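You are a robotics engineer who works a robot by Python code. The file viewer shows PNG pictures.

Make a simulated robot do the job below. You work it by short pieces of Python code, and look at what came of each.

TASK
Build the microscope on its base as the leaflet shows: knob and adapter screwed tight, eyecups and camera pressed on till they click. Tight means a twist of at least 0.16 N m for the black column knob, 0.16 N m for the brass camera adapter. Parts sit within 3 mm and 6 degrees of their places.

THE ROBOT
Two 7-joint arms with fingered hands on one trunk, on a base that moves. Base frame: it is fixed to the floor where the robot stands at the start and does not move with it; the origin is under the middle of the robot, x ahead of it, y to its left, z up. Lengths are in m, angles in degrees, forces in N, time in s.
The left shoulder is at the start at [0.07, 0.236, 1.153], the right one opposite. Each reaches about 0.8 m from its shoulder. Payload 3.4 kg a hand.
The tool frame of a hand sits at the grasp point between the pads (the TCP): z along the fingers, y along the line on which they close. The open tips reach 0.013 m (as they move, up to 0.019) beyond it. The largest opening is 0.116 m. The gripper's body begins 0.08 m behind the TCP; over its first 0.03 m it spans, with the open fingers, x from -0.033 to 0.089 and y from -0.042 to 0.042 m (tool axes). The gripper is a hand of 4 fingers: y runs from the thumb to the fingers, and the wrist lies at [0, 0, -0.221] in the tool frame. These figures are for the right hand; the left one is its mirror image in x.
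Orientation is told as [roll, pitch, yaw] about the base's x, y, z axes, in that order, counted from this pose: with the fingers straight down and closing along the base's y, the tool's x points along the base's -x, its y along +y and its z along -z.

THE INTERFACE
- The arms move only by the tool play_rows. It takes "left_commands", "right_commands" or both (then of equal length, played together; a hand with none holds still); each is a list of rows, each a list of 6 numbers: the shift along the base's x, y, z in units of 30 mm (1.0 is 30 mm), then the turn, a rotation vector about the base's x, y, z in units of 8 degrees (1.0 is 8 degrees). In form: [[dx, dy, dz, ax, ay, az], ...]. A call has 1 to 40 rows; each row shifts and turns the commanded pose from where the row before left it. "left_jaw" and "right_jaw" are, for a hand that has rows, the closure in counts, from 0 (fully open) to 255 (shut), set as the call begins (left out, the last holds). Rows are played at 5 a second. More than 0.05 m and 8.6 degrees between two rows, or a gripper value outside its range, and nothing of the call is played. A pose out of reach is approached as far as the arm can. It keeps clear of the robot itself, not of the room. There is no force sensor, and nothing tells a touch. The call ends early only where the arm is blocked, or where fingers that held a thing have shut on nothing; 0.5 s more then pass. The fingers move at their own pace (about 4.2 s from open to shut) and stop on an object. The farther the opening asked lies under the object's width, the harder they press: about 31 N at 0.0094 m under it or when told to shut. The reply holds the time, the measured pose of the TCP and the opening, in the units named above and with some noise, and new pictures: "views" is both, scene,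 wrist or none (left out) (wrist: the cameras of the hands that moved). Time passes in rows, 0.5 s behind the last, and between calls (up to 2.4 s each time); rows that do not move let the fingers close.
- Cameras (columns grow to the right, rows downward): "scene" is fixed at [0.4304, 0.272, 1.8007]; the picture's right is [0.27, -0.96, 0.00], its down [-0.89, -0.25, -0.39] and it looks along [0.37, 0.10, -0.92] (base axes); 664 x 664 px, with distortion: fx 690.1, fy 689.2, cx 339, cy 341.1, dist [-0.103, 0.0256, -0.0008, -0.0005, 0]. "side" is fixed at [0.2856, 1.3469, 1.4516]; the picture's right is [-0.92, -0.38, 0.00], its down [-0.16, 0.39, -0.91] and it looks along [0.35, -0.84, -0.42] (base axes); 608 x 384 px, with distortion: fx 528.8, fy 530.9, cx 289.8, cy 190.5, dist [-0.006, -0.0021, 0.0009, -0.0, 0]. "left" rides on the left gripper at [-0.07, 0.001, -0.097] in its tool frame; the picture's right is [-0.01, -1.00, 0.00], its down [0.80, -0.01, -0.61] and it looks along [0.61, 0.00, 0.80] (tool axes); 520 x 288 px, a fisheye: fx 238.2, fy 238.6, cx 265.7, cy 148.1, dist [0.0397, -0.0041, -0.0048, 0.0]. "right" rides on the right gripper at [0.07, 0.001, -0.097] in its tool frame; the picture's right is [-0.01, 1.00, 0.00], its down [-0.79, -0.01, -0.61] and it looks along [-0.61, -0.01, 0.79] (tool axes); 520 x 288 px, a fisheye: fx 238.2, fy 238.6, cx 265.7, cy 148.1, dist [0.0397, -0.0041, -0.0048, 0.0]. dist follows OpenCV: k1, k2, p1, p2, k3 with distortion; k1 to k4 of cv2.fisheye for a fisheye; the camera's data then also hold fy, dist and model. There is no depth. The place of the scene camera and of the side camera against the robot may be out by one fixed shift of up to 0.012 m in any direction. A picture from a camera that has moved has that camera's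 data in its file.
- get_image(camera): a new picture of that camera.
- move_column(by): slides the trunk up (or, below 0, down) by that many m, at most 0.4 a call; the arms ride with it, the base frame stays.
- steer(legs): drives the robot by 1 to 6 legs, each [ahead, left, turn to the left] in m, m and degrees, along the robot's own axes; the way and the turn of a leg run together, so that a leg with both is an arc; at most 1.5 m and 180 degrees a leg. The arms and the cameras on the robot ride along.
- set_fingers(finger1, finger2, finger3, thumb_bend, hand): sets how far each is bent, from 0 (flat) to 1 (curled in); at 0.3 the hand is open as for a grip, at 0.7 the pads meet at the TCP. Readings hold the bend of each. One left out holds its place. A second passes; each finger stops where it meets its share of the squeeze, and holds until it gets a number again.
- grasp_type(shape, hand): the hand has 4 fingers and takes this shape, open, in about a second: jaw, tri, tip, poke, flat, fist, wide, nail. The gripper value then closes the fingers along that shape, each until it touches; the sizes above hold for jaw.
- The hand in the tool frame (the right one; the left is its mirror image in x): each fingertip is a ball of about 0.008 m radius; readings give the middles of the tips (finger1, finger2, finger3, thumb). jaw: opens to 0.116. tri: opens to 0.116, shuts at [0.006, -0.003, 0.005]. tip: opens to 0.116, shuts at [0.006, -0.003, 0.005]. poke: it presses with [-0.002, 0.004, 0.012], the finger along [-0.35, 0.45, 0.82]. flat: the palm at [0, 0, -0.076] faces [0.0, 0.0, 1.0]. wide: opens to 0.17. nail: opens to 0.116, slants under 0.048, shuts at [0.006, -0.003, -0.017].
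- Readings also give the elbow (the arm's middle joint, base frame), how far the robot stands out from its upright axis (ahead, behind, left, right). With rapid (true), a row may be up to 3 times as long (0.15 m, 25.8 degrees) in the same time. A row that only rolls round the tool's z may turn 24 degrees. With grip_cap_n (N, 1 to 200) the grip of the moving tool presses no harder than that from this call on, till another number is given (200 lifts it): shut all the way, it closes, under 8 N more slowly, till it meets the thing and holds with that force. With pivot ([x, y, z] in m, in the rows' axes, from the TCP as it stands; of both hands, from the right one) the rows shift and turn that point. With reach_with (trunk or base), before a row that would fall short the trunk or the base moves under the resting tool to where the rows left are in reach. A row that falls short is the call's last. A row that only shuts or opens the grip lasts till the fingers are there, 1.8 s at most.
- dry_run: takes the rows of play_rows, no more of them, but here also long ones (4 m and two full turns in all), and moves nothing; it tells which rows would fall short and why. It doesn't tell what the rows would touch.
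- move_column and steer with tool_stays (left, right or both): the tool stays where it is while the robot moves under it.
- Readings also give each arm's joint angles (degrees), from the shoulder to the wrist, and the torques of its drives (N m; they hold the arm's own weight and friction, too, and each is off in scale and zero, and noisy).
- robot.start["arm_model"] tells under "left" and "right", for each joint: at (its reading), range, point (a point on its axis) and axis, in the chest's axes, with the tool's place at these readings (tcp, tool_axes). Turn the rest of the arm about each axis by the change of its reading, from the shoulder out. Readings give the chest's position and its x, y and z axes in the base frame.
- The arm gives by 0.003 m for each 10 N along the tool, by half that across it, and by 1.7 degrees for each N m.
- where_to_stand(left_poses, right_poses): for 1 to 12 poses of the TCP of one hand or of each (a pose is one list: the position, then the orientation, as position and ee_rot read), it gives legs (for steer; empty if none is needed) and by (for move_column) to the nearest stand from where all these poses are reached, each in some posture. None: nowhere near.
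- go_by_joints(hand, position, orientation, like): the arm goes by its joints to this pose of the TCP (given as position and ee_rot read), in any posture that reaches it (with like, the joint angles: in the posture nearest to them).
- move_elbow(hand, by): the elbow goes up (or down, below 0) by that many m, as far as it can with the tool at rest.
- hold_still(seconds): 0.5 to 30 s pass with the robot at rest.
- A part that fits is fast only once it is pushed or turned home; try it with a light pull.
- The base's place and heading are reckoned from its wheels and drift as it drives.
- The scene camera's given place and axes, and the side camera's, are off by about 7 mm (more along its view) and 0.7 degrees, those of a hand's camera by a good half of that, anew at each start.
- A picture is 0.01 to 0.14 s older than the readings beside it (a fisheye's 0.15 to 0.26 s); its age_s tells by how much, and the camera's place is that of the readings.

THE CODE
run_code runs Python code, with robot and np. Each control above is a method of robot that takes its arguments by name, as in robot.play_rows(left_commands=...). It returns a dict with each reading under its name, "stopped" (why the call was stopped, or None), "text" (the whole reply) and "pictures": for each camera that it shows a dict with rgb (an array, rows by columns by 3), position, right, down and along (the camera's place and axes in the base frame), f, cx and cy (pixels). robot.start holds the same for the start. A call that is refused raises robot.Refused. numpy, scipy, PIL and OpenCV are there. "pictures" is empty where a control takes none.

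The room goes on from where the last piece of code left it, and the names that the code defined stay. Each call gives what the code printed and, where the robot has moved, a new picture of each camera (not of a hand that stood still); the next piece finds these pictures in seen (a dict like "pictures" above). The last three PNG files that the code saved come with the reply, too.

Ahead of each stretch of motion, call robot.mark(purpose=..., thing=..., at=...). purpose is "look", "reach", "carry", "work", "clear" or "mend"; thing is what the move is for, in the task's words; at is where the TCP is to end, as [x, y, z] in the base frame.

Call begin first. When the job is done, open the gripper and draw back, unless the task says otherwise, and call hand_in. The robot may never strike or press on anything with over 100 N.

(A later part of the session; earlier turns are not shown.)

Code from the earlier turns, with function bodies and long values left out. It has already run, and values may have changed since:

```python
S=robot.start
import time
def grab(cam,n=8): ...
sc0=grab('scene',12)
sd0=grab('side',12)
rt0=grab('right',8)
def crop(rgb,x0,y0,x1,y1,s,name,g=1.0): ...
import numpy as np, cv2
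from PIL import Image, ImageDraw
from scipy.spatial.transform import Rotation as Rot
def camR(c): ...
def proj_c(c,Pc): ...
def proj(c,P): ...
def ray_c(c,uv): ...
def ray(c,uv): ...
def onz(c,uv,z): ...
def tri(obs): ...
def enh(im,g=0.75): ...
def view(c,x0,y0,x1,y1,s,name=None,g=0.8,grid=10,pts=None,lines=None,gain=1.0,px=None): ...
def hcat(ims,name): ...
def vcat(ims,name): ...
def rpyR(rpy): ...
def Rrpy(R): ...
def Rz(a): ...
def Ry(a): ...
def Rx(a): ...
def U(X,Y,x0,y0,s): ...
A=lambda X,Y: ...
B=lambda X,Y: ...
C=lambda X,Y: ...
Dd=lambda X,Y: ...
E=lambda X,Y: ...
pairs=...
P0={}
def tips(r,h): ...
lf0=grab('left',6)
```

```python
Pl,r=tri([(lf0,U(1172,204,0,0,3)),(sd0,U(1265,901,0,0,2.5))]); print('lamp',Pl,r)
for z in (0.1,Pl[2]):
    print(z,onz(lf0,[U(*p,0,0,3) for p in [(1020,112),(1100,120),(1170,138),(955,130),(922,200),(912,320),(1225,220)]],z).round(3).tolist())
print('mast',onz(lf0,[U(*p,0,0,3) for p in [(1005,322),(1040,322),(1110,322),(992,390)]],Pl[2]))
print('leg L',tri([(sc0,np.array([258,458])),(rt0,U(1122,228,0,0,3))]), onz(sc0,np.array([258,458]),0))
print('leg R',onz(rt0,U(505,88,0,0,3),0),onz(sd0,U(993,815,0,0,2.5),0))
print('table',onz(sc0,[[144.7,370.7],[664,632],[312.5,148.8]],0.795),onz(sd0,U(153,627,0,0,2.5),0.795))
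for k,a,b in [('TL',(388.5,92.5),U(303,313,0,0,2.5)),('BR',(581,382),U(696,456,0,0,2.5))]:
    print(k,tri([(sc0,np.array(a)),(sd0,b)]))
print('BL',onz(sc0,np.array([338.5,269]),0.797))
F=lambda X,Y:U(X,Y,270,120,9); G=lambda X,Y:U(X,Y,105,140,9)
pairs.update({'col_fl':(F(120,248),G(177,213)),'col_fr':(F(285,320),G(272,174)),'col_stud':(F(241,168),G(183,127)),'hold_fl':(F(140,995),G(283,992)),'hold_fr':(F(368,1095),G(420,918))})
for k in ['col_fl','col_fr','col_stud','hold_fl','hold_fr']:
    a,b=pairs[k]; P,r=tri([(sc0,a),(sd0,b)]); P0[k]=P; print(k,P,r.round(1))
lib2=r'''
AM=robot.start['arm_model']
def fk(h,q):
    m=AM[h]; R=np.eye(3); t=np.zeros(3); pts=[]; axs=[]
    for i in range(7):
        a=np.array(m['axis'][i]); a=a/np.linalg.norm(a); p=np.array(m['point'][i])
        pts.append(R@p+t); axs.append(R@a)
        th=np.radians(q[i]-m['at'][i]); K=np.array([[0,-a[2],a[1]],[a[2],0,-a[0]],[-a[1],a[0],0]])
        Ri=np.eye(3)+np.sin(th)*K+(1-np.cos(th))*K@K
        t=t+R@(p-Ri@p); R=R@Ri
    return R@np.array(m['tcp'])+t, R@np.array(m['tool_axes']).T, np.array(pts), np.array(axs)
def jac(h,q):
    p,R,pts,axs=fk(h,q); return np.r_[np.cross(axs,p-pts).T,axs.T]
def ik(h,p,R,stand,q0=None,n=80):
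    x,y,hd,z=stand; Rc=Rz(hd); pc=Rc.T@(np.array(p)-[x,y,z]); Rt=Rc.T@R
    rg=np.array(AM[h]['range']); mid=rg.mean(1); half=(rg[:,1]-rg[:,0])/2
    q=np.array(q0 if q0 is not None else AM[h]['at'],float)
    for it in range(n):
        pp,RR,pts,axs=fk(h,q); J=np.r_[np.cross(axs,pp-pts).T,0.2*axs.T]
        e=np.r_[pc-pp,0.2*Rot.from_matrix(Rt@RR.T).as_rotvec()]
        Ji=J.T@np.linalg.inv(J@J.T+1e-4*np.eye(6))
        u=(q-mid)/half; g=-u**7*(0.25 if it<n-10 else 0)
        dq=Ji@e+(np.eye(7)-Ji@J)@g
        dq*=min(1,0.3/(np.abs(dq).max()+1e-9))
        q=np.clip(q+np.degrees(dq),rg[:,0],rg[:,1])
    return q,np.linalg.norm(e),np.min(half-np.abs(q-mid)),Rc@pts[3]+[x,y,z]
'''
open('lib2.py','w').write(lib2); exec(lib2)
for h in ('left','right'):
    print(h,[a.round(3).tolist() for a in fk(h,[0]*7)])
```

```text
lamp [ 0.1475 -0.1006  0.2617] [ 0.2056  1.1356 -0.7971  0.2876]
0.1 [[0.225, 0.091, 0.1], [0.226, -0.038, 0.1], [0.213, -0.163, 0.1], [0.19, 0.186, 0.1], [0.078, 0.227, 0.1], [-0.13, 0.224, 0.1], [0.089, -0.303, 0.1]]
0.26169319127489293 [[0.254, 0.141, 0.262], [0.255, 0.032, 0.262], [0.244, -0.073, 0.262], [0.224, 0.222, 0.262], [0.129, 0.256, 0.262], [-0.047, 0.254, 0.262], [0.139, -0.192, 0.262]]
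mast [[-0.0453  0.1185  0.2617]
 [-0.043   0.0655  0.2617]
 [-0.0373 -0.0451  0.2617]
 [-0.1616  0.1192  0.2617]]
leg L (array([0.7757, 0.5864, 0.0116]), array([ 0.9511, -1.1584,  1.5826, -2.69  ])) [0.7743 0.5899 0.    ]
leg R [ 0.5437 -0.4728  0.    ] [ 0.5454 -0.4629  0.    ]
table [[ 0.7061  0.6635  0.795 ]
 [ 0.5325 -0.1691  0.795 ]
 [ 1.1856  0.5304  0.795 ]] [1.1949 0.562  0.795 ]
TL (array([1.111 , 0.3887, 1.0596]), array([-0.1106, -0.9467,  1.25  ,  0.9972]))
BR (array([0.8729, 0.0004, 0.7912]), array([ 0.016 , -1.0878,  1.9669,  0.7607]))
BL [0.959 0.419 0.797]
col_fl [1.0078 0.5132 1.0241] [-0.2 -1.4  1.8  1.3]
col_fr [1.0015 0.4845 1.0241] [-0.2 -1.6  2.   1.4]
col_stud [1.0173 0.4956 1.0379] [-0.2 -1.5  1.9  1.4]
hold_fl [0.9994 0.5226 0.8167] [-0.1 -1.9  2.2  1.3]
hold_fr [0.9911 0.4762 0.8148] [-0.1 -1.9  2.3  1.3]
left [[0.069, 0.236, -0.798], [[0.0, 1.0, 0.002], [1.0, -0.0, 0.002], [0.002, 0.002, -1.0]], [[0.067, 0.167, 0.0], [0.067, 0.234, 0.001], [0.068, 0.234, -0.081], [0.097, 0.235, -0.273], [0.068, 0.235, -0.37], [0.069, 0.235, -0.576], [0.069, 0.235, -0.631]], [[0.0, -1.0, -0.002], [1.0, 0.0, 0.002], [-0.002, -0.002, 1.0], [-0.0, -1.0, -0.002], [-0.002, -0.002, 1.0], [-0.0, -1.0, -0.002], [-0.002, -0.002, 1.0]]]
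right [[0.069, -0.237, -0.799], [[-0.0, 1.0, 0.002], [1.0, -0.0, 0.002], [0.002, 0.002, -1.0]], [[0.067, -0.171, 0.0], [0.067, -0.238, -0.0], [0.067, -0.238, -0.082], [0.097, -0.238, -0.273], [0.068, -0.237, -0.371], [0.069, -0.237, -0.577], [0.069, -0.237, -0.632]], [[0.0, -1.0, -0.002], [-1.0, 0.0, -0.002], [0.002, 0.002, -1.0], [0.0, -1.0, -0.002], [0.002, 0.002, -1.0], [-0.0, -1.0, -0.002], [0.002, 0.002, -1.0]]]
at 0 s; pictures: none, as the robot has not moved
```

```python
lib3=r'''
from scipy.ndimage import map_coordinates
I3=np.eye(3)
def rotv(v):
    v=np.radians(np.asarray(v,float)); th=np.sqrt(v@v)
    if th<1e-12: return I3
    a=v/th; K=np.array([[0,-a[2],a[1]],[a[2],0,-a[0]],[-a[1],a[0],0]]); return I3+np.sin(th)*K+(1-np.cos(th))*K@K
def Rz(a): return rotv([0,0,a])
def Ry(a): return rotv([0,a,0])
def Rx(a): return rotv([a,0,0])
# solids (mm): base centre c, height h
def box(c,hx,hy,h,hole=0,R=I3,e='tbvi',cut=1.5): return dict(k='b',c=np.array(c,float),hx=hx,hy=hy,h=h,hole=hole,R=R,e=e,cut=cut)
def cyl(c,r,h,hole=0,R=I3,e='tbvi',cut=1.0): return dict(k='c',c=np.array(c,float),r=r,h=h,hole=hole,R=R,e=e,cut=cut)
NL=14; NC=56
TL=np.linspace(0,1,NL)[:,None]; AC=np.arange(NC)*2*np.pi/NC
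CIR=np.c_[np.cos(AC),np.sin(AC),0*AC]; CIT=np.c_[-np.sin(AC),np.cos(AC),0*AC]
SQ=np.array([[1,1,0],[-1,1,0],[-1,-1,0],[1,-1,0]],float); EZ=np.array([0,0,1.])
def sol_edges(s,cam,full=False):
    Ps=[];Ts=[];N=[]
    def seg(a,b,n):
        d=b-a; L=np.sqrt(d@d)+1e-9; d=d/L; c=min(s['cut'],L*0.3); Ps.append(a+d*c+TL*d*(L-2*c))
        if full: Ts.append(np.tile(d,(NL,1))); N.extend([n]*NL)
    def cir(r,z,n):
        Ps.append(CIR*r+EZ*z)
        if full: Ts.append(CIT); N.extend([n]*NC)
    e=s['e']; h=s['h']
    if s['k']=='b':
        Q=SQ*[s['hx'],s['hy'],0]
        for i in range(4):
            j=(i+1)%4
            if 't' in e: seg(Q[i]+EZ*h,Q[j]+EZ*h,'t%d'%i)
            if 'b' in e: seg(Q[i],Q[j],'b%d'%i)
            if 'v' in e: seg(Q[i],Q[i]+EZ*h,'v%d'%i)
            if 'i' in e and s['hole']: seg(SQ[i]*s['hole']+EZ*h,SQ[j]*s['hole']+EZ*h,'i%d'%i)
    else:
        if 't' in e: cir(s['r'],h,'t')
        if 'b' in e: cir(s['r'],0,'b')
        if 'i' in e and s['hole']: cir(s['hole'],h,'i')
        if 'v' in e:
            cl=(cam-s['c'])@s['R']; d=np.hypot(cl[0],cl[1]); a0=np.arctan2(cl[1],cl[0]); da=np.arccos(min(1,s['r']/d))
            for i,a in enumerate((a0+da,a0-da)):
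                q=np.array([np.cos(a),np.sin(a),0])*s['r']; seg(q,q+EZ*h,'v%d'%i)
    X=np.concatenate(Ps)@s['R'].T+s['c'] if Ps else np.zeros((0,3))
    if full: return X,(np.concatenate(Ts)@s['R'].T if Ps else np.zeros((0,3))),N
    return X
def sol_inside(s,X,m=0.15):
    L=(X-s['c'])@s['R']; ok=(L[...,2]>m)&(L[...,2]<s['h']-m)
    if s['k']=='b':
        ax=np.abs(L[...,0]); ay=np.abs(L[...,1]); ok&=(ax<s['hx']-m)&(ay<s['hy']-m)
        if s['hole']: ok&=np.maximum(ax,ay)>s['hole']+m
    else:
        r=np.hypot(L[...,0],L[...,1]); ok&=r<s['r']-m
        if s['hole']: ok&=r>s['hole']+m
    return ok
class Rec(dict):
    log=None
    def __getitem__(s,k):
        if s.log is not None: s.log.add(k)
        return dict.get(s,k,0.0)
def g3(P,a,ks): return np.array([P[a+k] for k in ks])
XYZ=('.x','.y','.z'); RXYZ=('.rx','.ry','.rz')
CAMT={}
def toolpose(sh,P,h='right'):
    # shot -> tool pose in mm
    R,t=sh['tool'][h]; n=sh['name']+h[0]
    return rotv(g3(P,n,RXYZ))@R, t+g3(P,n,XYZ)
def getcam(sh,cn,P):
    c=dict(sh['pics'][cn])
    if cn in ('scene','side'):
        R=rotv(g3(P,cn,RXYZ))@CAMT[cn][0]; t=CAMT[cn][1]+g3(P,cn,XYZ)
    else:
        Rt,tt=toolpose(sh,P,cn); R=Rt@rotv(g3(P,cn,RXYZ))@CAMT[cn][0]; t=tt+Rt@(CAMT[cn][1]+g3(P,cn,XYZ))
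    c['right'],c['down'],c['along']=R.T; c['position']=t/1000; c['R']=R; c['t']=t
    k=1+P[cn+'.f']/100; c['f']=c['f']*k; c['fy']=c['fy']*k; c['cx']=c['cx']+P[cn+'.cx']; c['cy']=c['cy']+P[cn+'.cy']
    return c
INST={}
def ipose(n,sh,P):
    I=INST[n]; t=g3(P,n,XYZ); R=rotv([P[n+'.rx'],P[n+'.ry'],0])@Rz(P[n+'.rz']); par=I['parent']
    if 'R0' in I: R=I['R0']@R; t=I['R0']@t
    if par=='table': return R,t+EZ*P['tz']
    if par in ('right','left'): Rp,tp=toolpose(sh,P,par)
    elif callable(par): Rp,tp=par(sh,P)
    else: Rp,tp=ipose(par,sh,P)
    return Rp@R,tp+Rp@t
def addinst(n,part,parent,xyz,rz=0,R0=None):
    INST[n]=dict(part=part,parent=parent)
    if R0 is not None: INST[n]['R0']=R0
    for k,v in zip(XYZ,xyz): P[n+k]=float(v)
    P[n+'.rz']=rz; P[n+'.rx']=0; P[n+'.ry']=0
def ipoints(n,sh,c,P,full=False):
    R,t=ipose(n,sh,P); cam=(c['t']-t)@R; sols=PARTS[INST[n]['part']](P)
    if not full: return np.concatenate([sol_edges(s,cam) for s in sols])@R.T+t
    o=[sol_edges(s,cam,True) for s in sols]
    return np.concatenate([a[0] for a in o])@R.T+t,np.concatenate([a[1] for a in o])@R.T,np.array(['%d%s'%(i,x) for i,a in enumerate(o) for x in a[2]])
def pj(c,X): return proj_c(c,(X-c['t'])@c['R'])
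STEPS=np.r_[np.arange(0.6,10,0.6),np.arange(10,120,2.),np.arange(120,420,5.)]
def handcaps(sh,h): return []
def visible(X,sh,c,P):
    d=c['t']-X; L=np.linalg.norm(d,axis=1); d/=L[:,None]
    vis=np.ones(len(X),bool)
    for n in sh['inst']:
        R,t=ipose(n,sh,P); Xl=(X-t)@R; dl=d@R
        for s in PARTS[INST[n]['part']](P):
            cc=s['c']+s['R'][:,2]*s['h']/2; rad=np.sqrt((s['h']/2)**2+(s['r']**2 if s['k']=='c' else s['hx']**2+s['hy']**2))
            w=cc-Xl; a=np.clip((w*dl).sum(1),0,None); near=vis&(np.linalg.norm(w-a[:,None]*dl,axis=1)<rad)
            if near.any():
                Y=Xl[near,None]+dl[near,None]*STEPS[None,:,None]
                vis[np.where(near)[0][(sol_inside(s,Y)&(STEPS[None]<L[near,None])).any(1)]]=False
    for h in sh['tool']:
        for q,r in handcaps(sh,h):
            if np.linalg.norm(q-c['t'])<r+12: continue
            w=q-X; a=(w*d).sum(1); vis&=~((a>0)&(a<L)&(np.linalg.norm(w-a[:,None]*d,axis=1)<r))
    return vis
def samples(sh,cn,names,P):
    c=getcam(sh,cn,P); H,W=c['rgb'].shape[:2]; out={}
    for n in names:
        X,T,N=ipoints(n,sh,c,P,True); uv=pj(c,X); tv=pj(c,X+T*0.1)-uv; ln=np.linalg.norm(tv,axis=1)+1e-12; tv/=ln[:,None]
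        ok=(uv[:,0]>3)&(uv[:,0]<W-4)&(uv[:,1]>3)&(uv[:,1]<H-4)&(((X-c['t'])@c['R'])[:,2]>10)
        if c['model']=='fisheye': ok&=np.hypot(uv[:,0]-c['cx'],uv[:,1]-c['cy'])<262
        if ok.any(): ok[ok]=visible(X[ok],sh,c,P)
        m=sh.get('mask',{}).get(cn)
        if m is not None and ok.any(): ok[ok]=~m[uv[ok,1].round().astype(int),uv[ok,0].round().astype(int)]
        out[n]=(uv,np.c_[-tv[:,1],tv[:,0]],ok,N)
    return c,out
def measure(sh,cn,names,P,w=2.0,thr=2.5,sep=2.0):
    c,out=samples(sh,cn,sh['inst'],P); im=c.get('rgbf',c['rgb']).astype(np.float32)
    alluv=np.concatenate([o[0][o[2]] for o in out.values()]); alln=np.concatenate([o[1][o[2]] for o in out.values()]); allN=np.concatenate([np.char.add(n,o[3][o[2]]) for n,o in out.items()])
    blocks=[]; ss=np.arange(-w-1,w+1.01,0.25)
    for n in names:
        if n not in out: continue
        uv,nr,ok,N=out[n]; sk=sh.get('skip',{}).get((cn,n),())
        idx=[]; last=None
        for i in np.where(ok)[0]:
            if N[i] in sk: continue
            if last is None or N[last]!=N[i] or np.linalg.norm(uv[i]-uv[last])>0.9: idx.append(i); last=i
        res=[]
        if not idx: continue
        idx=np.array(idx); tv=np.c_[nr[idx,1],-nr[idx,0]]
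        G=uv[idx,None,None]+nr[idx,None,None]*ss[None,:,None,None]+tv[:,None,None]*np.array([-.7,0,.7])[None,None,:,None]
        G=G.reshape(len(idx),-1,2).astype(np.float32)
        pr=cv2.remap(im,G[...,0],G[...,1],cv2.INTER_LANCZOS4).reshape(len(idx),len(ss),3,3).mean(2)
        gr=np.linalg.norm(pr[:,4:]-pr[:,:-4],axis=2)/np.sqrt(3); s2=ss[2:-2]
        for j,i in enumerate(idx):
            dd=alluv-uv[i]; o=(allN!=n+N[i])&(np.abs(dd@nr[i])<sep)&(np.abs(dd@tv[j])<np.where(np.abs(alln@nr[i])>0.9,4,1.0))
            if o.any(): continue
            g=gr[j]; pk=np.where((g[1:-1]>g[:-2])&(g[1:-1]>=g[2:])&(g[1:-1]>thr))[0]+1
            if not len(pk): continue
            k=pk[np.argmax(g[pk]*np.exp(-0.5*(s2[pk]/(0.7*w))**2))]
            s0=s2[k]+0.25*0.5*(g[k-1]-g[k+1])/(g[k-1]-2*g[k]+g[k+1])
            res.append((i,*(uv[i]+nr[i]*s0),*nr[i],1/np.hypot(0.3,2.5/g[k])))
        if len(res)>2:
            res=np.array(res); blocks.append(dict(sh=sh,cn=cn,n=n,idx=res[:,0].astype(int),uv=res[:,1:3],nr=res[:,3:5],w=res[:,5],N=N[res[:,0].astype(int)]))
    return blocks
def bres(b,P):
    if 'fun' in b: return np.atleast_1d(b['fun'](P))
    c=getcam(b['sh'],b['cn'],P); X=ipoints(b['n'],b['sh'],c,P)[b['idx']]
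    return ((pj(c,X)-b['uv'])*b['nr']).sum(1)*b['w']
PRI={}
def solve(blocks,free,P,iters=3,damp=5.0):
    ix={k:i for i,k in enumerate(free)}; n=len(free); x0={k:P[k] for k in free}
    for it in range(iters):
        H=np.zeros((n,n)); g=np.zeros(n); allr=[]
        for b in blocks:
            P.log=set(); r=bres(b,P); ks=[k for k in P.log if k in ix]; P.log=None
            if it==0 or 'J' not in b:
                J=np.zeros((len(r),len(ks)))
                for j,k in enumerate(ks):
                    v=P[k]; P[k]=v+0.01; J[:,j]=(bres(b,P)-r)/0.01; P[k]=v
                b['J']=J; b['ks']=ks
            J=b['J']; ks=b['ks']
            w=np.ones(len(r)) if 'fun' in b else 1/(1+(r/1.2)**2)*0.35
            ii=[ix[k] for k in ks]; H[np.ix_(ii,ii)]+=J.T@(J*w[:,None]); g[ii]+=J.T@(r*w); allr.append(r)
        for k,i in ix.items():
            m,s=PRI.get(k,(x0[k],damp)); H[i,i]+=1/s**2; g[i]+=(P[k]-m)/s**2
        Cv=np.linalg.inv(H); dx=-Cv@g
        for k,i in ix.items(): P[k]=P[k]+dx[i]
    for b in blocks: b.pop('J',None)
    r=np.concatenate(allr)
    return dict(zip(free,np.sqrt(np.diag(Cv)))),float(np.median(np.abs(r))),len(r)
def show(sh,cn,box_,s,name=None,names=None,g=0.7,blocks=None,grid=0,gain=1.0):
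    c,out=samples(sh,cn,names if names is not None else sh['inst'],P)
    x0,y0,x1,y1=[int(max(0,v)) for v in box_]
    I=view(c,x0,y0,x1,y1,s,None,g=g,grid=grid,gain=gain); D=ImageDraw.Draw(I)
    for n,(uv,nr,ok,N) in out.items():
        for p,q in zip(uv[ok],nr[ok]):
            a=(p-[x0,y0]+0.5)*s-0.5; t=np.array([q[1],-q[0]])*2; D.line([tuple(a-t),tuple(a+t)],fill=(255,0,255))
    for b in blocks or []:
        if b.get('sh') is sh and b['cn']==cn:
            for p in b['uv']:
                a=(p-[x0,y0]+0.5)*s-0.5; D.rectangle([a[0]-.5,a[1]-.5,a[0]+.5,a[1]+.5],fill=(0,255,0))
    if name: I.save(name)
    return I
def around(sh,cn,X,r):
    u=pj(getcam(sh,cn,P),np.atleast_2d(np.array(X,float)))[0]; return (u[0]-r,u[1]-r,u[0]+r,u[1]+r)
def pp(keys,sg=None):
    print(', '.join('%s %.2f'%(k,P[k])+('(%.2f)'%sg[k] if sg and k in sg else '') for k in keys))
'''
open('lib3.py','w').write(lib3); exec(lib3)
def loc(Pw,o,yaw): return ((np.atleast_2d(Pw)-o)@Rz(yaw)*1000).round(1)
o=np.array([0.9025,0.509,0.795])
o[:2]=onz(sc0,A(925,216),0.880)[:2]; print(o)
print('base',loc(onz(sc0,[A(716,120),A(1310,395),A(823,1210),A(208,888)],0.8175),o,-12.5))
print('rect',loc(onz(sc0,[A(594,560),A(939,733),A(807,947),A(459,767)],0.8175),o,-12.5))
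oc=onz(sc0,C(957,180),0.859); print('car',oc); oc[2]=0.795
rc=onz(sc0,C(709,690),0.811); print(rc, np.degrees(np.arctan2(*(oc-rc)[1::-1])))
print(loc(onz(sc0,[C(902,55),C(1108,145),C(1008,332),C(796,232),C(922,98),C(1048,157),C(990,267),C(866,207),C(810,247),C(998,335),C(892,522),C(706,433)],0.859),oc,-12))
print(loc(onz(sc0,[C(703,272),C(765,298),C(632,407),C(695,440),C(1047,440),C(980,578),C(918,548)],0.83),oc,-12))
oh=onz(sc0,Dd(901,913),0.897); print('head',oh)
for nm,a,b in [('tubeF',Dd(470,838),E(1068,188)),('tubeB',Dd(637,540),E(902,143)),('rear near top',Dd(938,1100),E(1210,180)),('rear near bot',Dd(850,1155),E(1207,333))]:
    print(nm,tri([(sc0,a),(sd0,b)]))
print(onz(sc0,[Dd(1050,850),Dd(938,1100),Dd(785,703),Dd(680,972),Dd(668,725),Dd(612,825)],0.889))
```

```text
[0.9026 0.5089 0.795 ]
base [[  27.2   79.2   22.5]
 [  28.5  -78.7   22.5]
 [-191.7  -79.5   22.5]
 [-191.8   77.8   22.5]]
rect [[ -83.8   44.2   22.5]
 [ -84.   -46.    22.5]
 [-141.6  -46.    22.5]
 [-141.2   44.1   22.5]]
car [0.8713 0.2814 0.859 ]
[0.7618 0.306  0.811 ] -12.625930154531893
[[ 21.5  23.2  64. ]
 [ 22.5 -25.4  64. ]
 [-27.  -24.6  64. ]
 [-26.9  25.3  64. ]
 [ 14.1  15.   64. ]
 [ 14.  -15.1  64. ]
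 [-15.2 -14.9  64. ]
 [-14.7  14.6  64. ]
 [-28.7  21.2  64. ]
 [-28.6 -23.   64. ]
 [-77.1 -21.2  64. ]
 [-77.1  22.   64. ]]
[[-32.5  43.1  35. ]
 [-31.8  28.3  35. ]
 [-68.2  42.6  35. ]
 [-68.8  27.1  35. ]
 [-33.7 -40.4  35. ]
 [-69.1 -41.   35. ]
 [-69.  -26.3  35. ]]
head [0.6688 0.0778 0.897 ]
tubeF (array([0.6583, 0.1635, 0.9201]), array([ 0.1036, -1.9062,  3.6227,  1.0412]))
tubeB (array([0.7232, 0.1439, 0.9176]), array([ 0.0586, -1.6682,  3.1246,  1.047 ]))
rear near top (array([0.6404, 0.0627, 0.8864]), array([ 0.1089, -1.7004,  3.4158,  0.8603]))
rear near bot (array([0.6379, 0.0653, 0.8309]), array([ 0.121 , -1.7744,  3.434 ,  0.8346]))
[[0.6904 0.0501 0.889 ]
 [0.6376 0.063  0.889 ]
 [0.7057 0.1052 0.889 ]
 [0.6489 0.1152 0.889 ]
 [0.6955 0.1265 0.889 ]
 [0.6734 0.1333 0.889 ]]
at 0 s; pictures: none, as the robot has not moved
```

```python
P=Rec()
for cn,c in (('scene',sc0),('side',sd0)):
    CAMT[cn]=(camR(c),c['position']*1000)
    for k in XYZ: PRI[cn+k]=(0,8)
    for k in RXYZ: PRI[cn+k]=(0,0.6)
for h in ('right','left'):
    c=S['pictures'][h]; Rt=rpyR(S[h+'_ee_rot']); tt=np.array(S[h+'_position'])
    CAMT[h]=(Rt.T@camR(c),Rt.T@(c['position']-tt)*1000); print(CAMT[h])
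    for k in XYZ: PRI[h+k]=(0,3.5)
    for k in RXYZ: PRI[h+k]=(0,0.35)
P.update({'tz':795,'b.h':22.5,'b.xb':30,'b.xf':-194,'b.hy':80,'b.sh':85,'b.so':23.5,'b.si':14.7,'b.rx':-112,'b.rhx':28.7,'b.rhy':45.2,'b.rz':22.5,
'col.w':14.3,'col.h':229,'col.sr':3,'col.sh':11,'hold.w':22,'hold.h':20,
'sp.w':21.3,'sp.i':14.7,'sp.h':55,
'car.w':24.5,'car.i':14.7,'car.h':64,'car.bx':-77,'car.bw':22,'car.kx':-50.5,'car.kz':35,'car.kr':18,'car.k0':27,'car.k1':41.5,'car.cx':-112,'car.ro':37,'car.ri':29.5,'car.rh':16,
'pl.hx':28,'pl.hy':45,'pl.h':6,
'ep.r0':14,'ep.h0':18,'ep.r1':17.5,'ep.h1':49,'ep.r2':13,'ep.h2':54,'ep.r3':7.5,
'cup.r':18.5,'cup.i':14,'cup.h':15,'kn.r':21,'kn.h':18,'ad.r':17.5,'ad.h':36,'ad.r2':11,'ad.h2':43,
'cm.r0':17,'cm.h0':8,'cm.r':25,'cm.h':40,
'hd.r':28.5,'hd.h0':36,'hd.h1':91,'hd.xb':36,'hd.xf':-42,'hd.w':29,'hd.sx':16,'hd.sr':12,'hd.sh':101,'hd.bx':-42,'hd.bhx':18,'hd.bw':52,'hd.b0':64,'hd.b1':84,'hd.tx':-63,'hd.ty':34,'hd.tz':123,'hd.ta':30,'hd.tr':18,'hd.ti':14.5,'hd.tl':20})
def tubeframe(P,sg):
    return Ry(-P['hd.ta']),np.array([P['hd.tx'],sg*P['hd.ty'],P['hd.tz']])
def head(P):
    L=[cyl([0,0,0],P['hd.r'],P['hd.h0'],e='bv'),box([(P['hd.xb']+P['hd.xf'])/2,0,P['hd.h0']],(P['hd.xb']-P['hd.xf'])/2,P['hd.w'],P['hd.h1']-P['hd.h0'],cut=4),
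       cyl([P['hd.sx'],0,P['hd.h1']],P['hd.sr'],P['hd.sh']-P['hd.h1'],e='tv'),box([P['hd.bx'],0,P['hd.b0']],P['hd.bhx'],P['hd.bw'],P['hd.b1']-P['hd.b0'],cut=6,e='tb')]
    for sg in (1,-1):
        R,t=tubeframe(P,sg); L+=[cyl(t-R[:,2]*P['hd.tl'],P['hd.tr'],P['hd.tl'],hole=P['hd.ti'],R=R),cyl(t-R[:,2]*(P['hd.tl']+25),P['hd.tr'],25,R=R,e='')]
    return L
PARTS={
'base':lambda P:[box([(P['b.xb']+P['b.xf'])/2,0,0],(P['b.xb']-P['b.xf'])/2,P['b.hy'],P['b.h'],cut=12,e='t'),box([0,0,P['b.rz']],P['b.so'],P['b.so'],P['b.sh']-P['b.rz'],hole=P['b.si'],e='tvi'),box([P['b.rx'],0,P['b.rz']-0.01],P['b.rhx'],P['b.rhy'],0.01,e='t')],
'col':lambda P:[box([0,0,0],P['col.w'],P['col.w'],P['col.h']),cyl([0,0,P['col.h']],P['col.sr'],P['col.sh'],e='tv')],
'hold':lambda P:[box([0,0,0],P['hold.w'],P['hold.w'],P['hold.h'])],
'sp':lambda P:[box([0,0,0],P['sp.w'],P['sp.w'],P['sp.h'],hole=P['sp.i'])],
'car':lambda P:[box([0,0,0],P['car.w'],P['car.w'],P['car.h'],hole=P['car.i']),box([(P['car.bx']-27)/2,0,0],(-27-P['car.bx'])/2,P['car.bw'],P['car.h']),
   cyl([P['car.kx'],P['car.k0'],P['car.kz']],P['car.kr'],P['car.k1']-P['car.k0'],R=Rx(-90)),cyl([P['car.kx'],-P['car.k0'],P['car.kz']],P['car.kr'],P['car.k1']-P['car.k0'],R=Rx(90)),cyl([P['car.cx'],0,0],P['car.ro'],P['car.rh'],hole=P['car.ri'])],
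'pl':lambda P:[box([0,0,0],P['pl.hx'],P['pl.hy'],P['pl.h'],e='tb')],
'ep':lambda P:[cyl([0,0,0],P['ep.r0'],P['ep.h0'],e='bv'),cyl([0,0,P['ep.h0']],P['ep.r1'],P['ep.h1']-P['ep.h0']),cyl([0,0,P['ep.h1']],P['ep.r2'],P['ep.h2']-P['ep.h1'],hole=P['ep.r3'])],
'cup':lambda P:[cyl([0,0,0],P['cup.r'],P['cup.h'],hole=P['cup.i'])],
'kn':lambda P:[cyl([0,0,0],P['kn.r'],P['kn.h'])],
'ad':lambda P:[cyl([0,0,0],P['ad.r'],P['ad.h']),cyl([0,0,P['ad.h']],P['ad.r2'],P['ad.h2']-P['ad.h'])],
'cm':lambda P:[cyl([0,0,0],P['cm.r0'],P['cm.h0'],e='bv'),cyl([0,0,P['cm.h0']],P['cm.r'],P['cm.h']-P['cm.h0'])],
'hd':head}
def mkshot(name,pics,r,inst):
    return dict(name=name,pics=pics,r=r,inst=list(inst),tool={h:(rpyR(r[h+'_ee_rot']),np.array(r[h+'_position'])*1000) for h in ('right','left')})
sh0=mkshot('s0',{'scene':sc0,'side':sd0,'right':rt0,'left':lf0},S,[])
# point bundle
Hh=lambda X,Y:U(X,Y,240,70,5)
rp={'rect_fr':Hh(1078,553),'rect_fl':Hh(1164,569),'rect_bl':Hh(1099,638),'rect_br':Hh(1013,631),'table_fl':Hh(1276,451),'stud':Hh(374,592),'sock_br':Hh(968,836),'sock_bl':Hh(1020,838)}
blocks=[];free=[]
for k,(a,b) in pairs.items():
    for kk,v in zip(XYZ,P0[k]*1000): P['p'+k+kk]=v; free.append('p'+k+kk)
    for cn,uv in [('scene',a),('side',b)]+([('right',rp[k])] if k in rp else []):
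        blocks.append(dict(fun=lambda P,k=k,cn=cn,uv=uv:(pj(getcam(sh0,cn,P),g3(P,'p'+k,XYZ)[None])[0]-uv)/0.5))
for a,b in [('ep1','ep2'),('cup1','cup2'),('rect_bl','rect_fr'),('rect_br','rect_fl')]:
    blocks.append(dict(fun=lambda P,a=a,b=b:(P['p'+a+'.z']-P['p'+b+'.z'])/0.1))
CK=lambda n:[n+k for k in XYZ+RXYZ]
sg,md,n=solve(blocks,free+CK('scene')+CK('side')+CK('right'),P,damp=100); print(md); pp(CK('scene')+CK('side')+CK('right'),sg)
for k in pairs: print(k,g3(P,'p'+k,XYZ).round(1),end='; ')
```

```text
(array([[-0.0085, -0.7941, -0.6077],
       [ 1.    , -0.0053, -0.007 ],
       [ 0.0023, -0.6077,  0.7941]]), array([ 70.0716,  -0.5   , -98.2779]))
(array([[-0.0076,  0.7944,  0.6074],
       [-1.    , -0.0057, -0.0051],
       [-0.0006, -0.6074,  0.7944]]), array([-69.8342,   1.2094, -96.5243]))
0.127333234674893
scene.x 6.66(5.30), scene.y 1.85(5.97), scene.z -6.15(4.77), scene.rx 0.38(0.34), scene.ry -0.12(0.32), scene.rz -0.42(0.28), side.x -3.52(5.66), side.y 1.94(7.25), side.z 1.73(5.75), side.rx -0.01(0.27), side.ry -0.24(0.31), side.rz -0.25(0.29), right.x 0.64(3.19), right.y -0.83(3.29), right.z -0.52(3.20), right.rx -0.15(0.26), right.ry -0.05(0.29), right.rz -0.13(0.26)
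sock_bl [934.3 528.  888.8]; sock_br [925.4 482.6 885.8]; sock_fr [879.4 492.7 887.2]; sock_fl [888.8 537.8 890.7]; hole_bl [924.4 521.2 888.5]; hole_br [917.8 492.7 888.2]; hole_fr [889.7 499.4 887.6]; hole_fl [895.8 527.8 888.5]; rect_bl [837.4 572.3 824. ]; rect_br [816.9 485.1 824.8]; rect_fr [761.1 498.3 824.1]; rect_fl [781.3 585.2 824.8]; table_fl [715.3 666.2 801.5]; sp_bl [838.6 411.7 861. ]; sp_br [834.1 369.7 858.2]; sp_fr [791.8 377.  857.9]; sp_fl [797.5 419.1 858.7]; pl_fl [790.1 235.5 809.2]; pl_br [820.3 131.9 810.1]; pl_c [804.8 184.  810.8]; ep1 [704.4 370.  856.3]; ep2 [675.  220.3 856.3]; ad [726.7 206.5 846.3]; cam [775.1  90.3 844.1]; knob [667.7 314.8 823.7]; stud [672.2  87.3 905.7]; cup1 [728.9 420.8 817.9]; cup2 [879.2 375.4 817.9]; car_hole [873.3 286.1 868.2]; col_fl [1007.4  511.5 1031.3]; col_fr [1000.7  483.3 1031.5]; col_stud [1016.4  494.1 1045.2]; hold_fl [999.8 522.5 824.7]; hold_fr [991.  476.8 823.1];
at 0 s; pictures: none, as the robot has not moved
```

```python
pt=lambda k:g3(P,'p'+k,XYZ)
P['tz']=802.5
xy=lambda v:[v[0],v[1],0]
addinst('B','base','table',xy(np.mean([pt('hole_'+k) for k in('bl','br','fl','fr')],0)),-13)
addinst('C0','col','table',xy(pt('col_stud')),-13); addinst('HO','hold','table',xy(pt('col_stud')),-12)
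addinst('SP0','sp','table',xy(np.mean([pt('sp_'+k) for k in('bl','br','fl','fr')],0)),-8)
addinst('CAR0','car','table',xy(pt('car_hole')),-12.5)
addinst('PL0','pl','table',xy(pt('pl_c')),-15)
for n,p,k in [('E10','ep','ep1'),('E20','ep','ep2'),('U10','cup','cup1'),('U20','cup','cup2'),('KN0','kn','knob'),('AD0','ad','ad'),('CM0','cm','cam')]: addinst(n,p,'table',xy(pt(k)))
addinst('HD0','hd','table',xy(pt('stud')-Rz(-105)@[16,0,0]),-105)
P['pl.hx']=29;P['pl.hy']=46
sh0['inst']=list(INST)
show(sh0,'scene',(160,120,400,430),4.5,'a.png'); show(sh0,'scene',(340,295,560,520),6,'b.png'); show(sh0,'side',(110,145,360,315),6,'c.png')
```

```text
at 0 s; pictures: a.png, b.png, c.png
```

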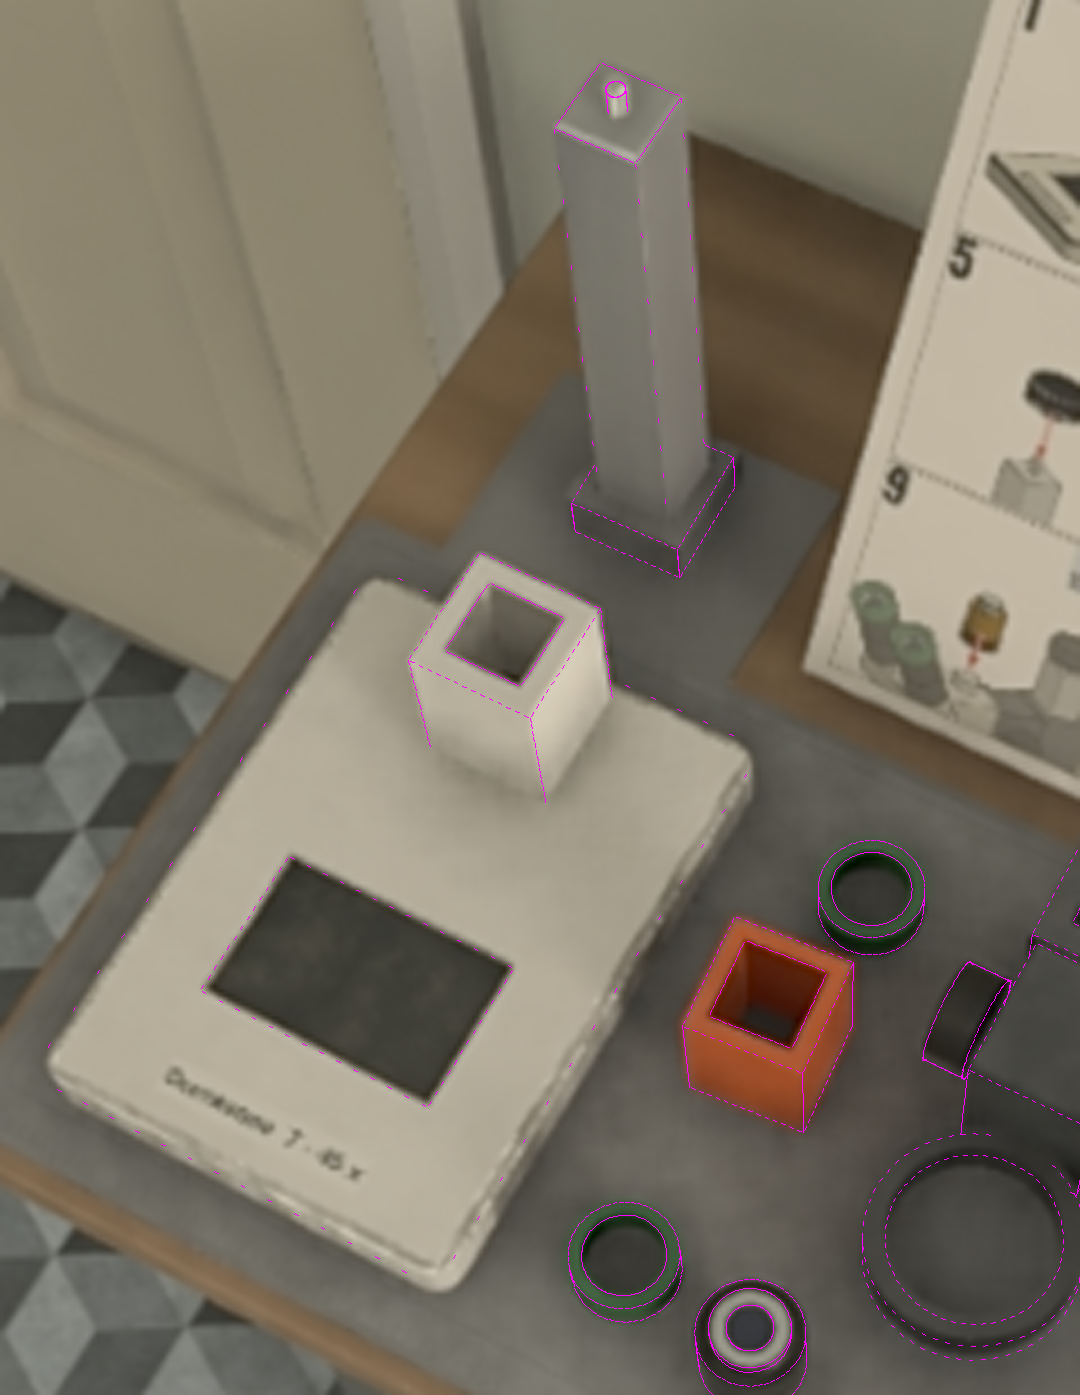

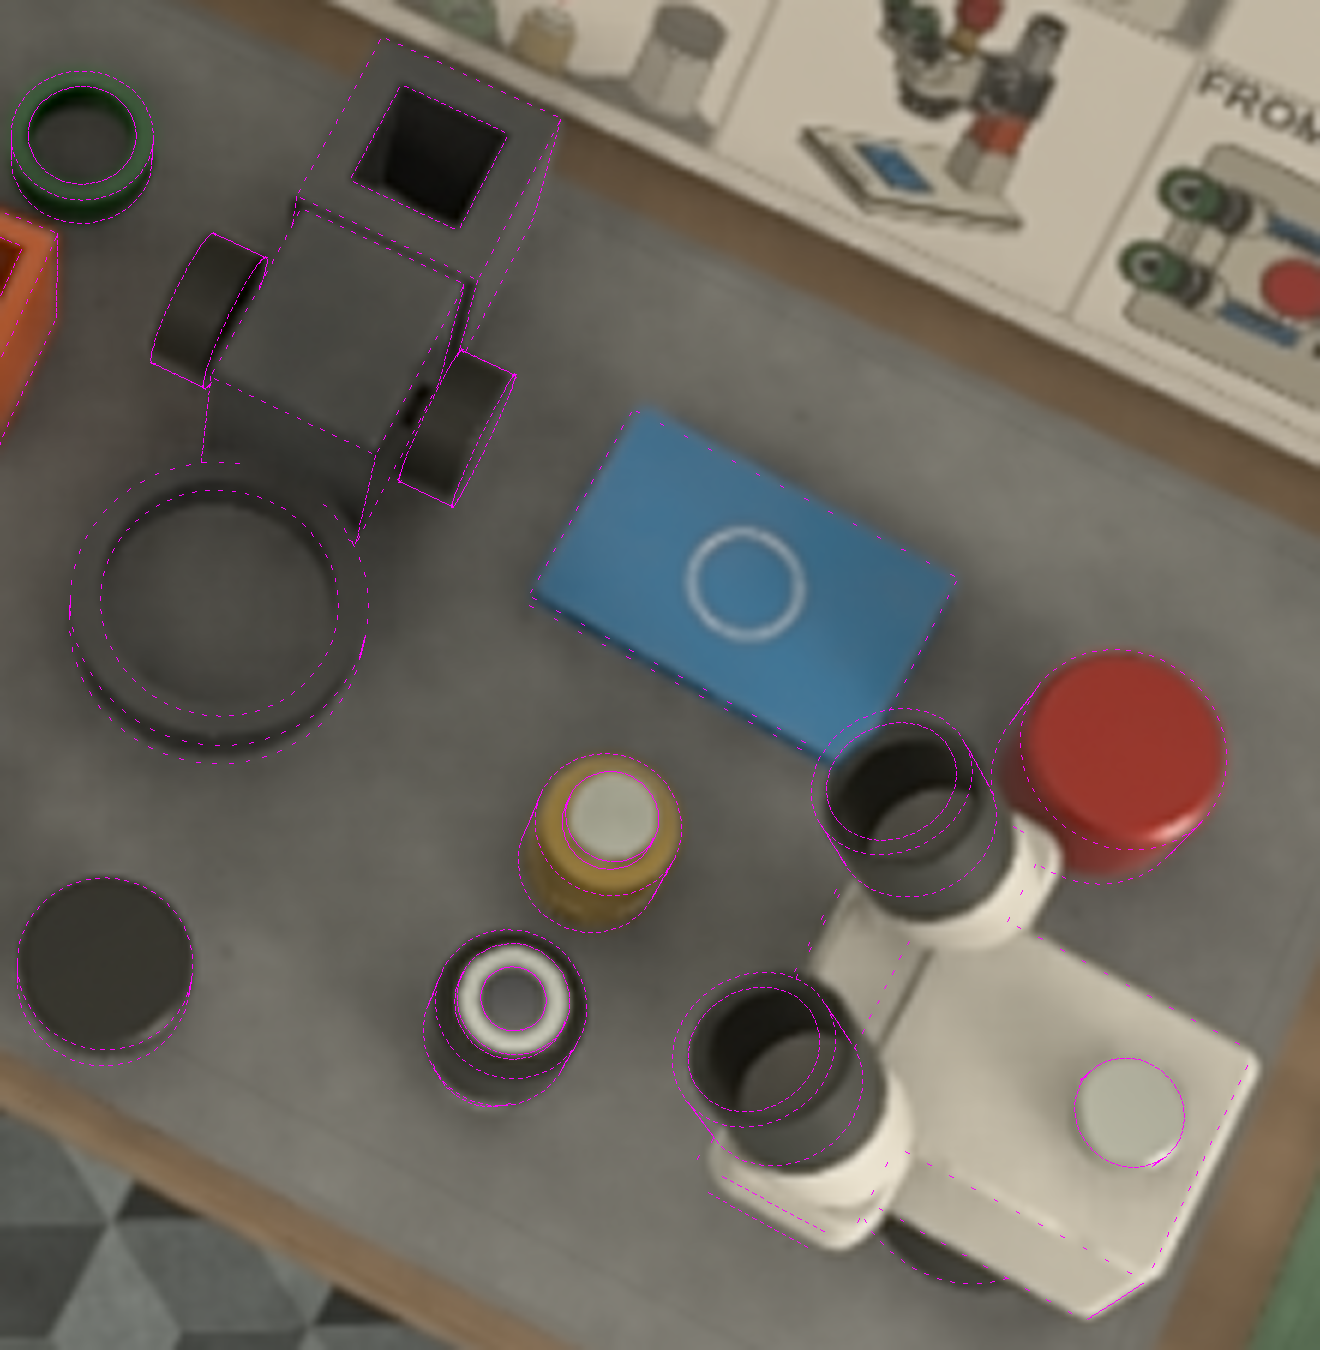

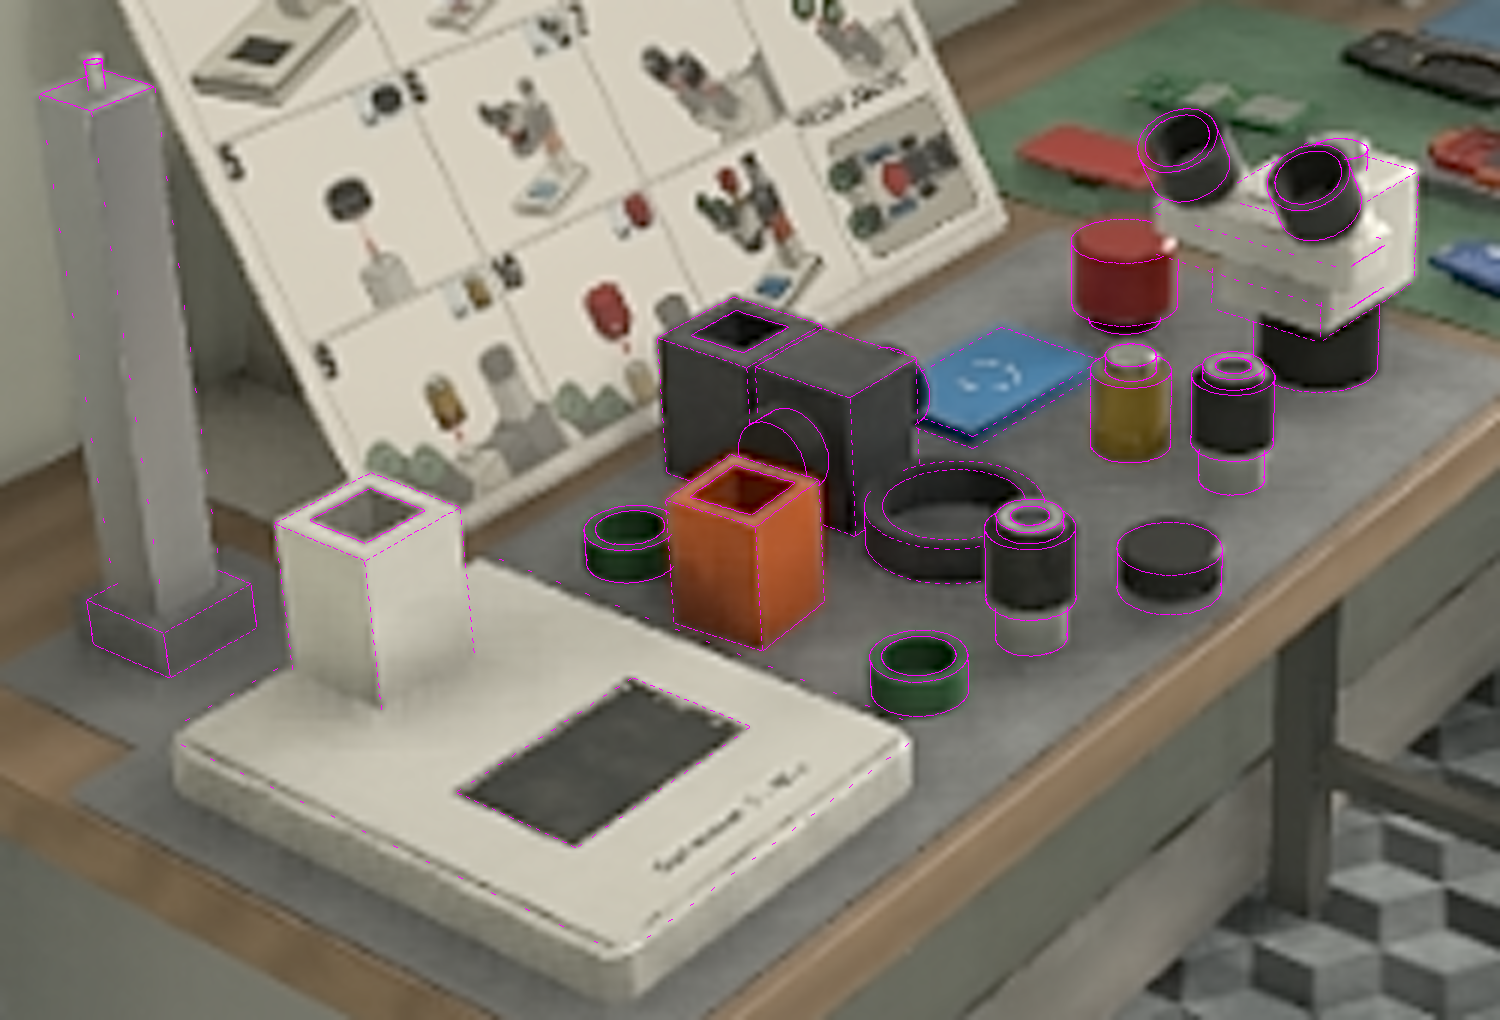

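```python
DIMS=[k for k in P if k.split('.')[0] in ('b','col','hold','sp','car','pl','ep','cup','kn','ad','cm','hd')]
P['hd.tx']=-60;P['hd.tz']=121;P['hd.xf']=-37;P['hd.tl']=22;P['hd.sh']=103
def posekeys(names):
    o=[]
    for n in names:
        o+=[n+'.x',n+'.y']
        if INST[n]['part'] in ('base','col','hold','sp','car','pl','hd'): o.append(n+'.rz')
    return o
def polymask(polys,shape,x0=0,y0=0,s=1):
    m=np.zeros(shape[:2],np.uint8)
    for p in polys: cv2.fillPoly(m,[np.round((np.array(p)+0.5)/s-0.5+[x0,y0]).astype(np.int32)],1)
    return cv2.dilate(m,np.ones((5,5),np.uint8))>0
sh0['mask']={'right':polymask([[(660,160),(720,100),(800,130),(930,290),(1022,440),(995,560),(960,860),(860,1090),(470,1090),(480,980),(590,780),(592,450),(640,370),(700,330)]],(288,520),240,70,5)}
T0=list(sh0['inst'])
t0=time.time()
for w in (3,2,1.5):
    bl=sum([measure(sh0,cn,T0,P,w=w,sep=1.8) for cn in ('scene','side')],[])+measure(sh0,'right',['HD0','B','CM0'],P,w=w)
    sg,md,n=solve(bl,DIMS+posekeys(T0)+['tz']+CK('scene')+CK('side')+CK('right'),P,damp=3); print(md,n,time.time()-t0)
pp(DIMS,sg); pp(posekeys(T0)+['tz']+CK('scene')+CK('side')+CK('right'),sg)
show(sh0,'right',(280,125,500,250),6,'a.png',blocks=bl,names=['HD0','B','CM0']); show(sh0,'scene',(340,295,560,520),6,'b.png',blocks=bl); show(sh0,'side',(110,145,360,315),6,'c.png',blocks=bl)
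```

```text
0.4672362323674577 2870 0.6803333759307861
0.3147557928133507 2775 1.4191911220550537
0.2935734872211463 2786 2.11438250541687
b.h 20.66(0.40), b.xb 28.05(0.43), b.xf -194.44(0.59), b.hy 78.81(0.29), b.sh 85.04(0.40), b.so 23.11(0.10), b.si 14.86(0.12), b.rx -110.30(0.37), b.rhx 28.63(0.17), b.rhy 44.52(0.20), b.rz 20.93(0.39), col.w 14.89(0.10), col.h 226.69(0.74), col.sr 2.48(0.56), col.sh 9.38(1.35), hold.w 24.21(0.20), hold.h 19.63(0.48), sp.w 21.24(0.12), sp.i 15.10(0.12), sp.h 54.96(0.70), car.w 25.03(0.21), car.i 14.76(0.13), car.h 64.32(0.34), car.bx -75.38(0.39), car.bw 22.03(0.28), car.kx -51.08(0.41), car.kz 38.72(0.75), car.kr 16.95(0.33), car.k0 26.84(0.29), car.k1 41.33(0.20), car.cx -110.57(0.43), car.ro 36.95(0.23), car.ri 29.20(0.22), car.rh 19.11(0.51), pl.hx 28.96(0.34), pl.hy 45.27(0.22), pl.h 7.93(0.46), ep.r0 13.64(0.72), ep.h0 21.54(0.50), ep.r1 17.76(0.13), ep.h1 47.05(1.47), ep.r2 12.37(0.18), ep.h2 53.90(1.45), ep.r3 8.03(0.10), cup.r 18.96(0.15), cup.i 14.17(0.10), cup.h 14.34(0.70), kn.r 20.04(0.15), kn.h 20.30(0.49), ad.r 16.14(0.13), ad.h 38.08(1.22), ad.r2 10.30(0.80), ad.h2 44.05(2.65), cm.r0 17.33(2.04), cm.h0 9.35(0.87), cm.r 23.67(0.16), cm.h 41.62(0.50), hd.r 28.41(0.28), hd.h0 38.17(0.46), hd.h1 92.25(0.53), hd.xb 31.92(0.38), hd.xf -40.31(0.43), hd.w 29.00(0.16), hd.sx 12.49(0.41), hd.sr 11.99(0.14), hd.sh 104.48(0.57), hd.bx -43.10(0.65), hd.bhx 19.00(0.61), hd.bw 52.26(0.23), hd.b0 72.93(0.56), hd.b1 90.34(0.57), hd.tx -63.50(0.43), hd.ty 32.12(0.15), hd.tz 122.86(0.77), hd.ta 29.79(0.75), hd.tr 18.22(0.12), hd.ti 15.59(3.00), hd.tl 25.10(0.58)
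B.x 906.06(1.01), B.y 510.48(1.01), B.rz -12.91(0.17), C0.x 1017.57(1.16), C0.y 494.13(1.14), C0.rz -14.21(0.65), HO.x 1018.01(1.17), HO.y 494.32(1.15), HO.rz -12.95(0.63), SP0.x 814.79(0.84), SP0.y 394.64(0.82), SP0.rz -8.89(0.41), CAR0.x 872.74(0.85), CAR0.y 286.44(0.83), CAR0.rz -13.07(0.19), PL0.x 804.59(0.93), PL0.y 184.34(0.88), PL0.rz -16.38(0.49), E10.x 704.06(0.88), E10.y 370.05(0.84), E20.x 674.60(0.91), E20.y 220.70(0.88), U10.x 728.87(0.86), U10.y 421.20(0.86), U20.x 878.47(0.90), U20.y 375.77(0.86), KN0.x 668.40(0.85), KN0.y 314.84(0.86), AD0.x 726.28(0.90), AD0.y 206.74(0.86), CM0.x 774.82(1.02), CM0.y 90.84(1.00), HD0.x 674.98(1.02), HD0.y 99.39(1.05), HD0.rz -105.65(0.19), tz 804.13(2.27), scene.x 10.44(2.15), scene.y 2.53(1.99), scene.z -5.34(3.06), scene.rx 0.35(0.09), scene.ry 0.10(0.11), scene.rz -0.44(0.16), side.x -1.82(3.45), side.y 0.69(3.38), side.z 0.33(3.10), side.rx -0.12(0.08), side.ry -0.13(0.09), side.rz -0.25(0.16), right.x 0.59(1.68), right.y -0.58(1.60), right.z -0.60(2.29), right.rx -0.09(0.09), right.ry -0.20(0.14), right.rz -0.24(0.16)
at 0 s; pictures: a.png, b.png, c.png
```

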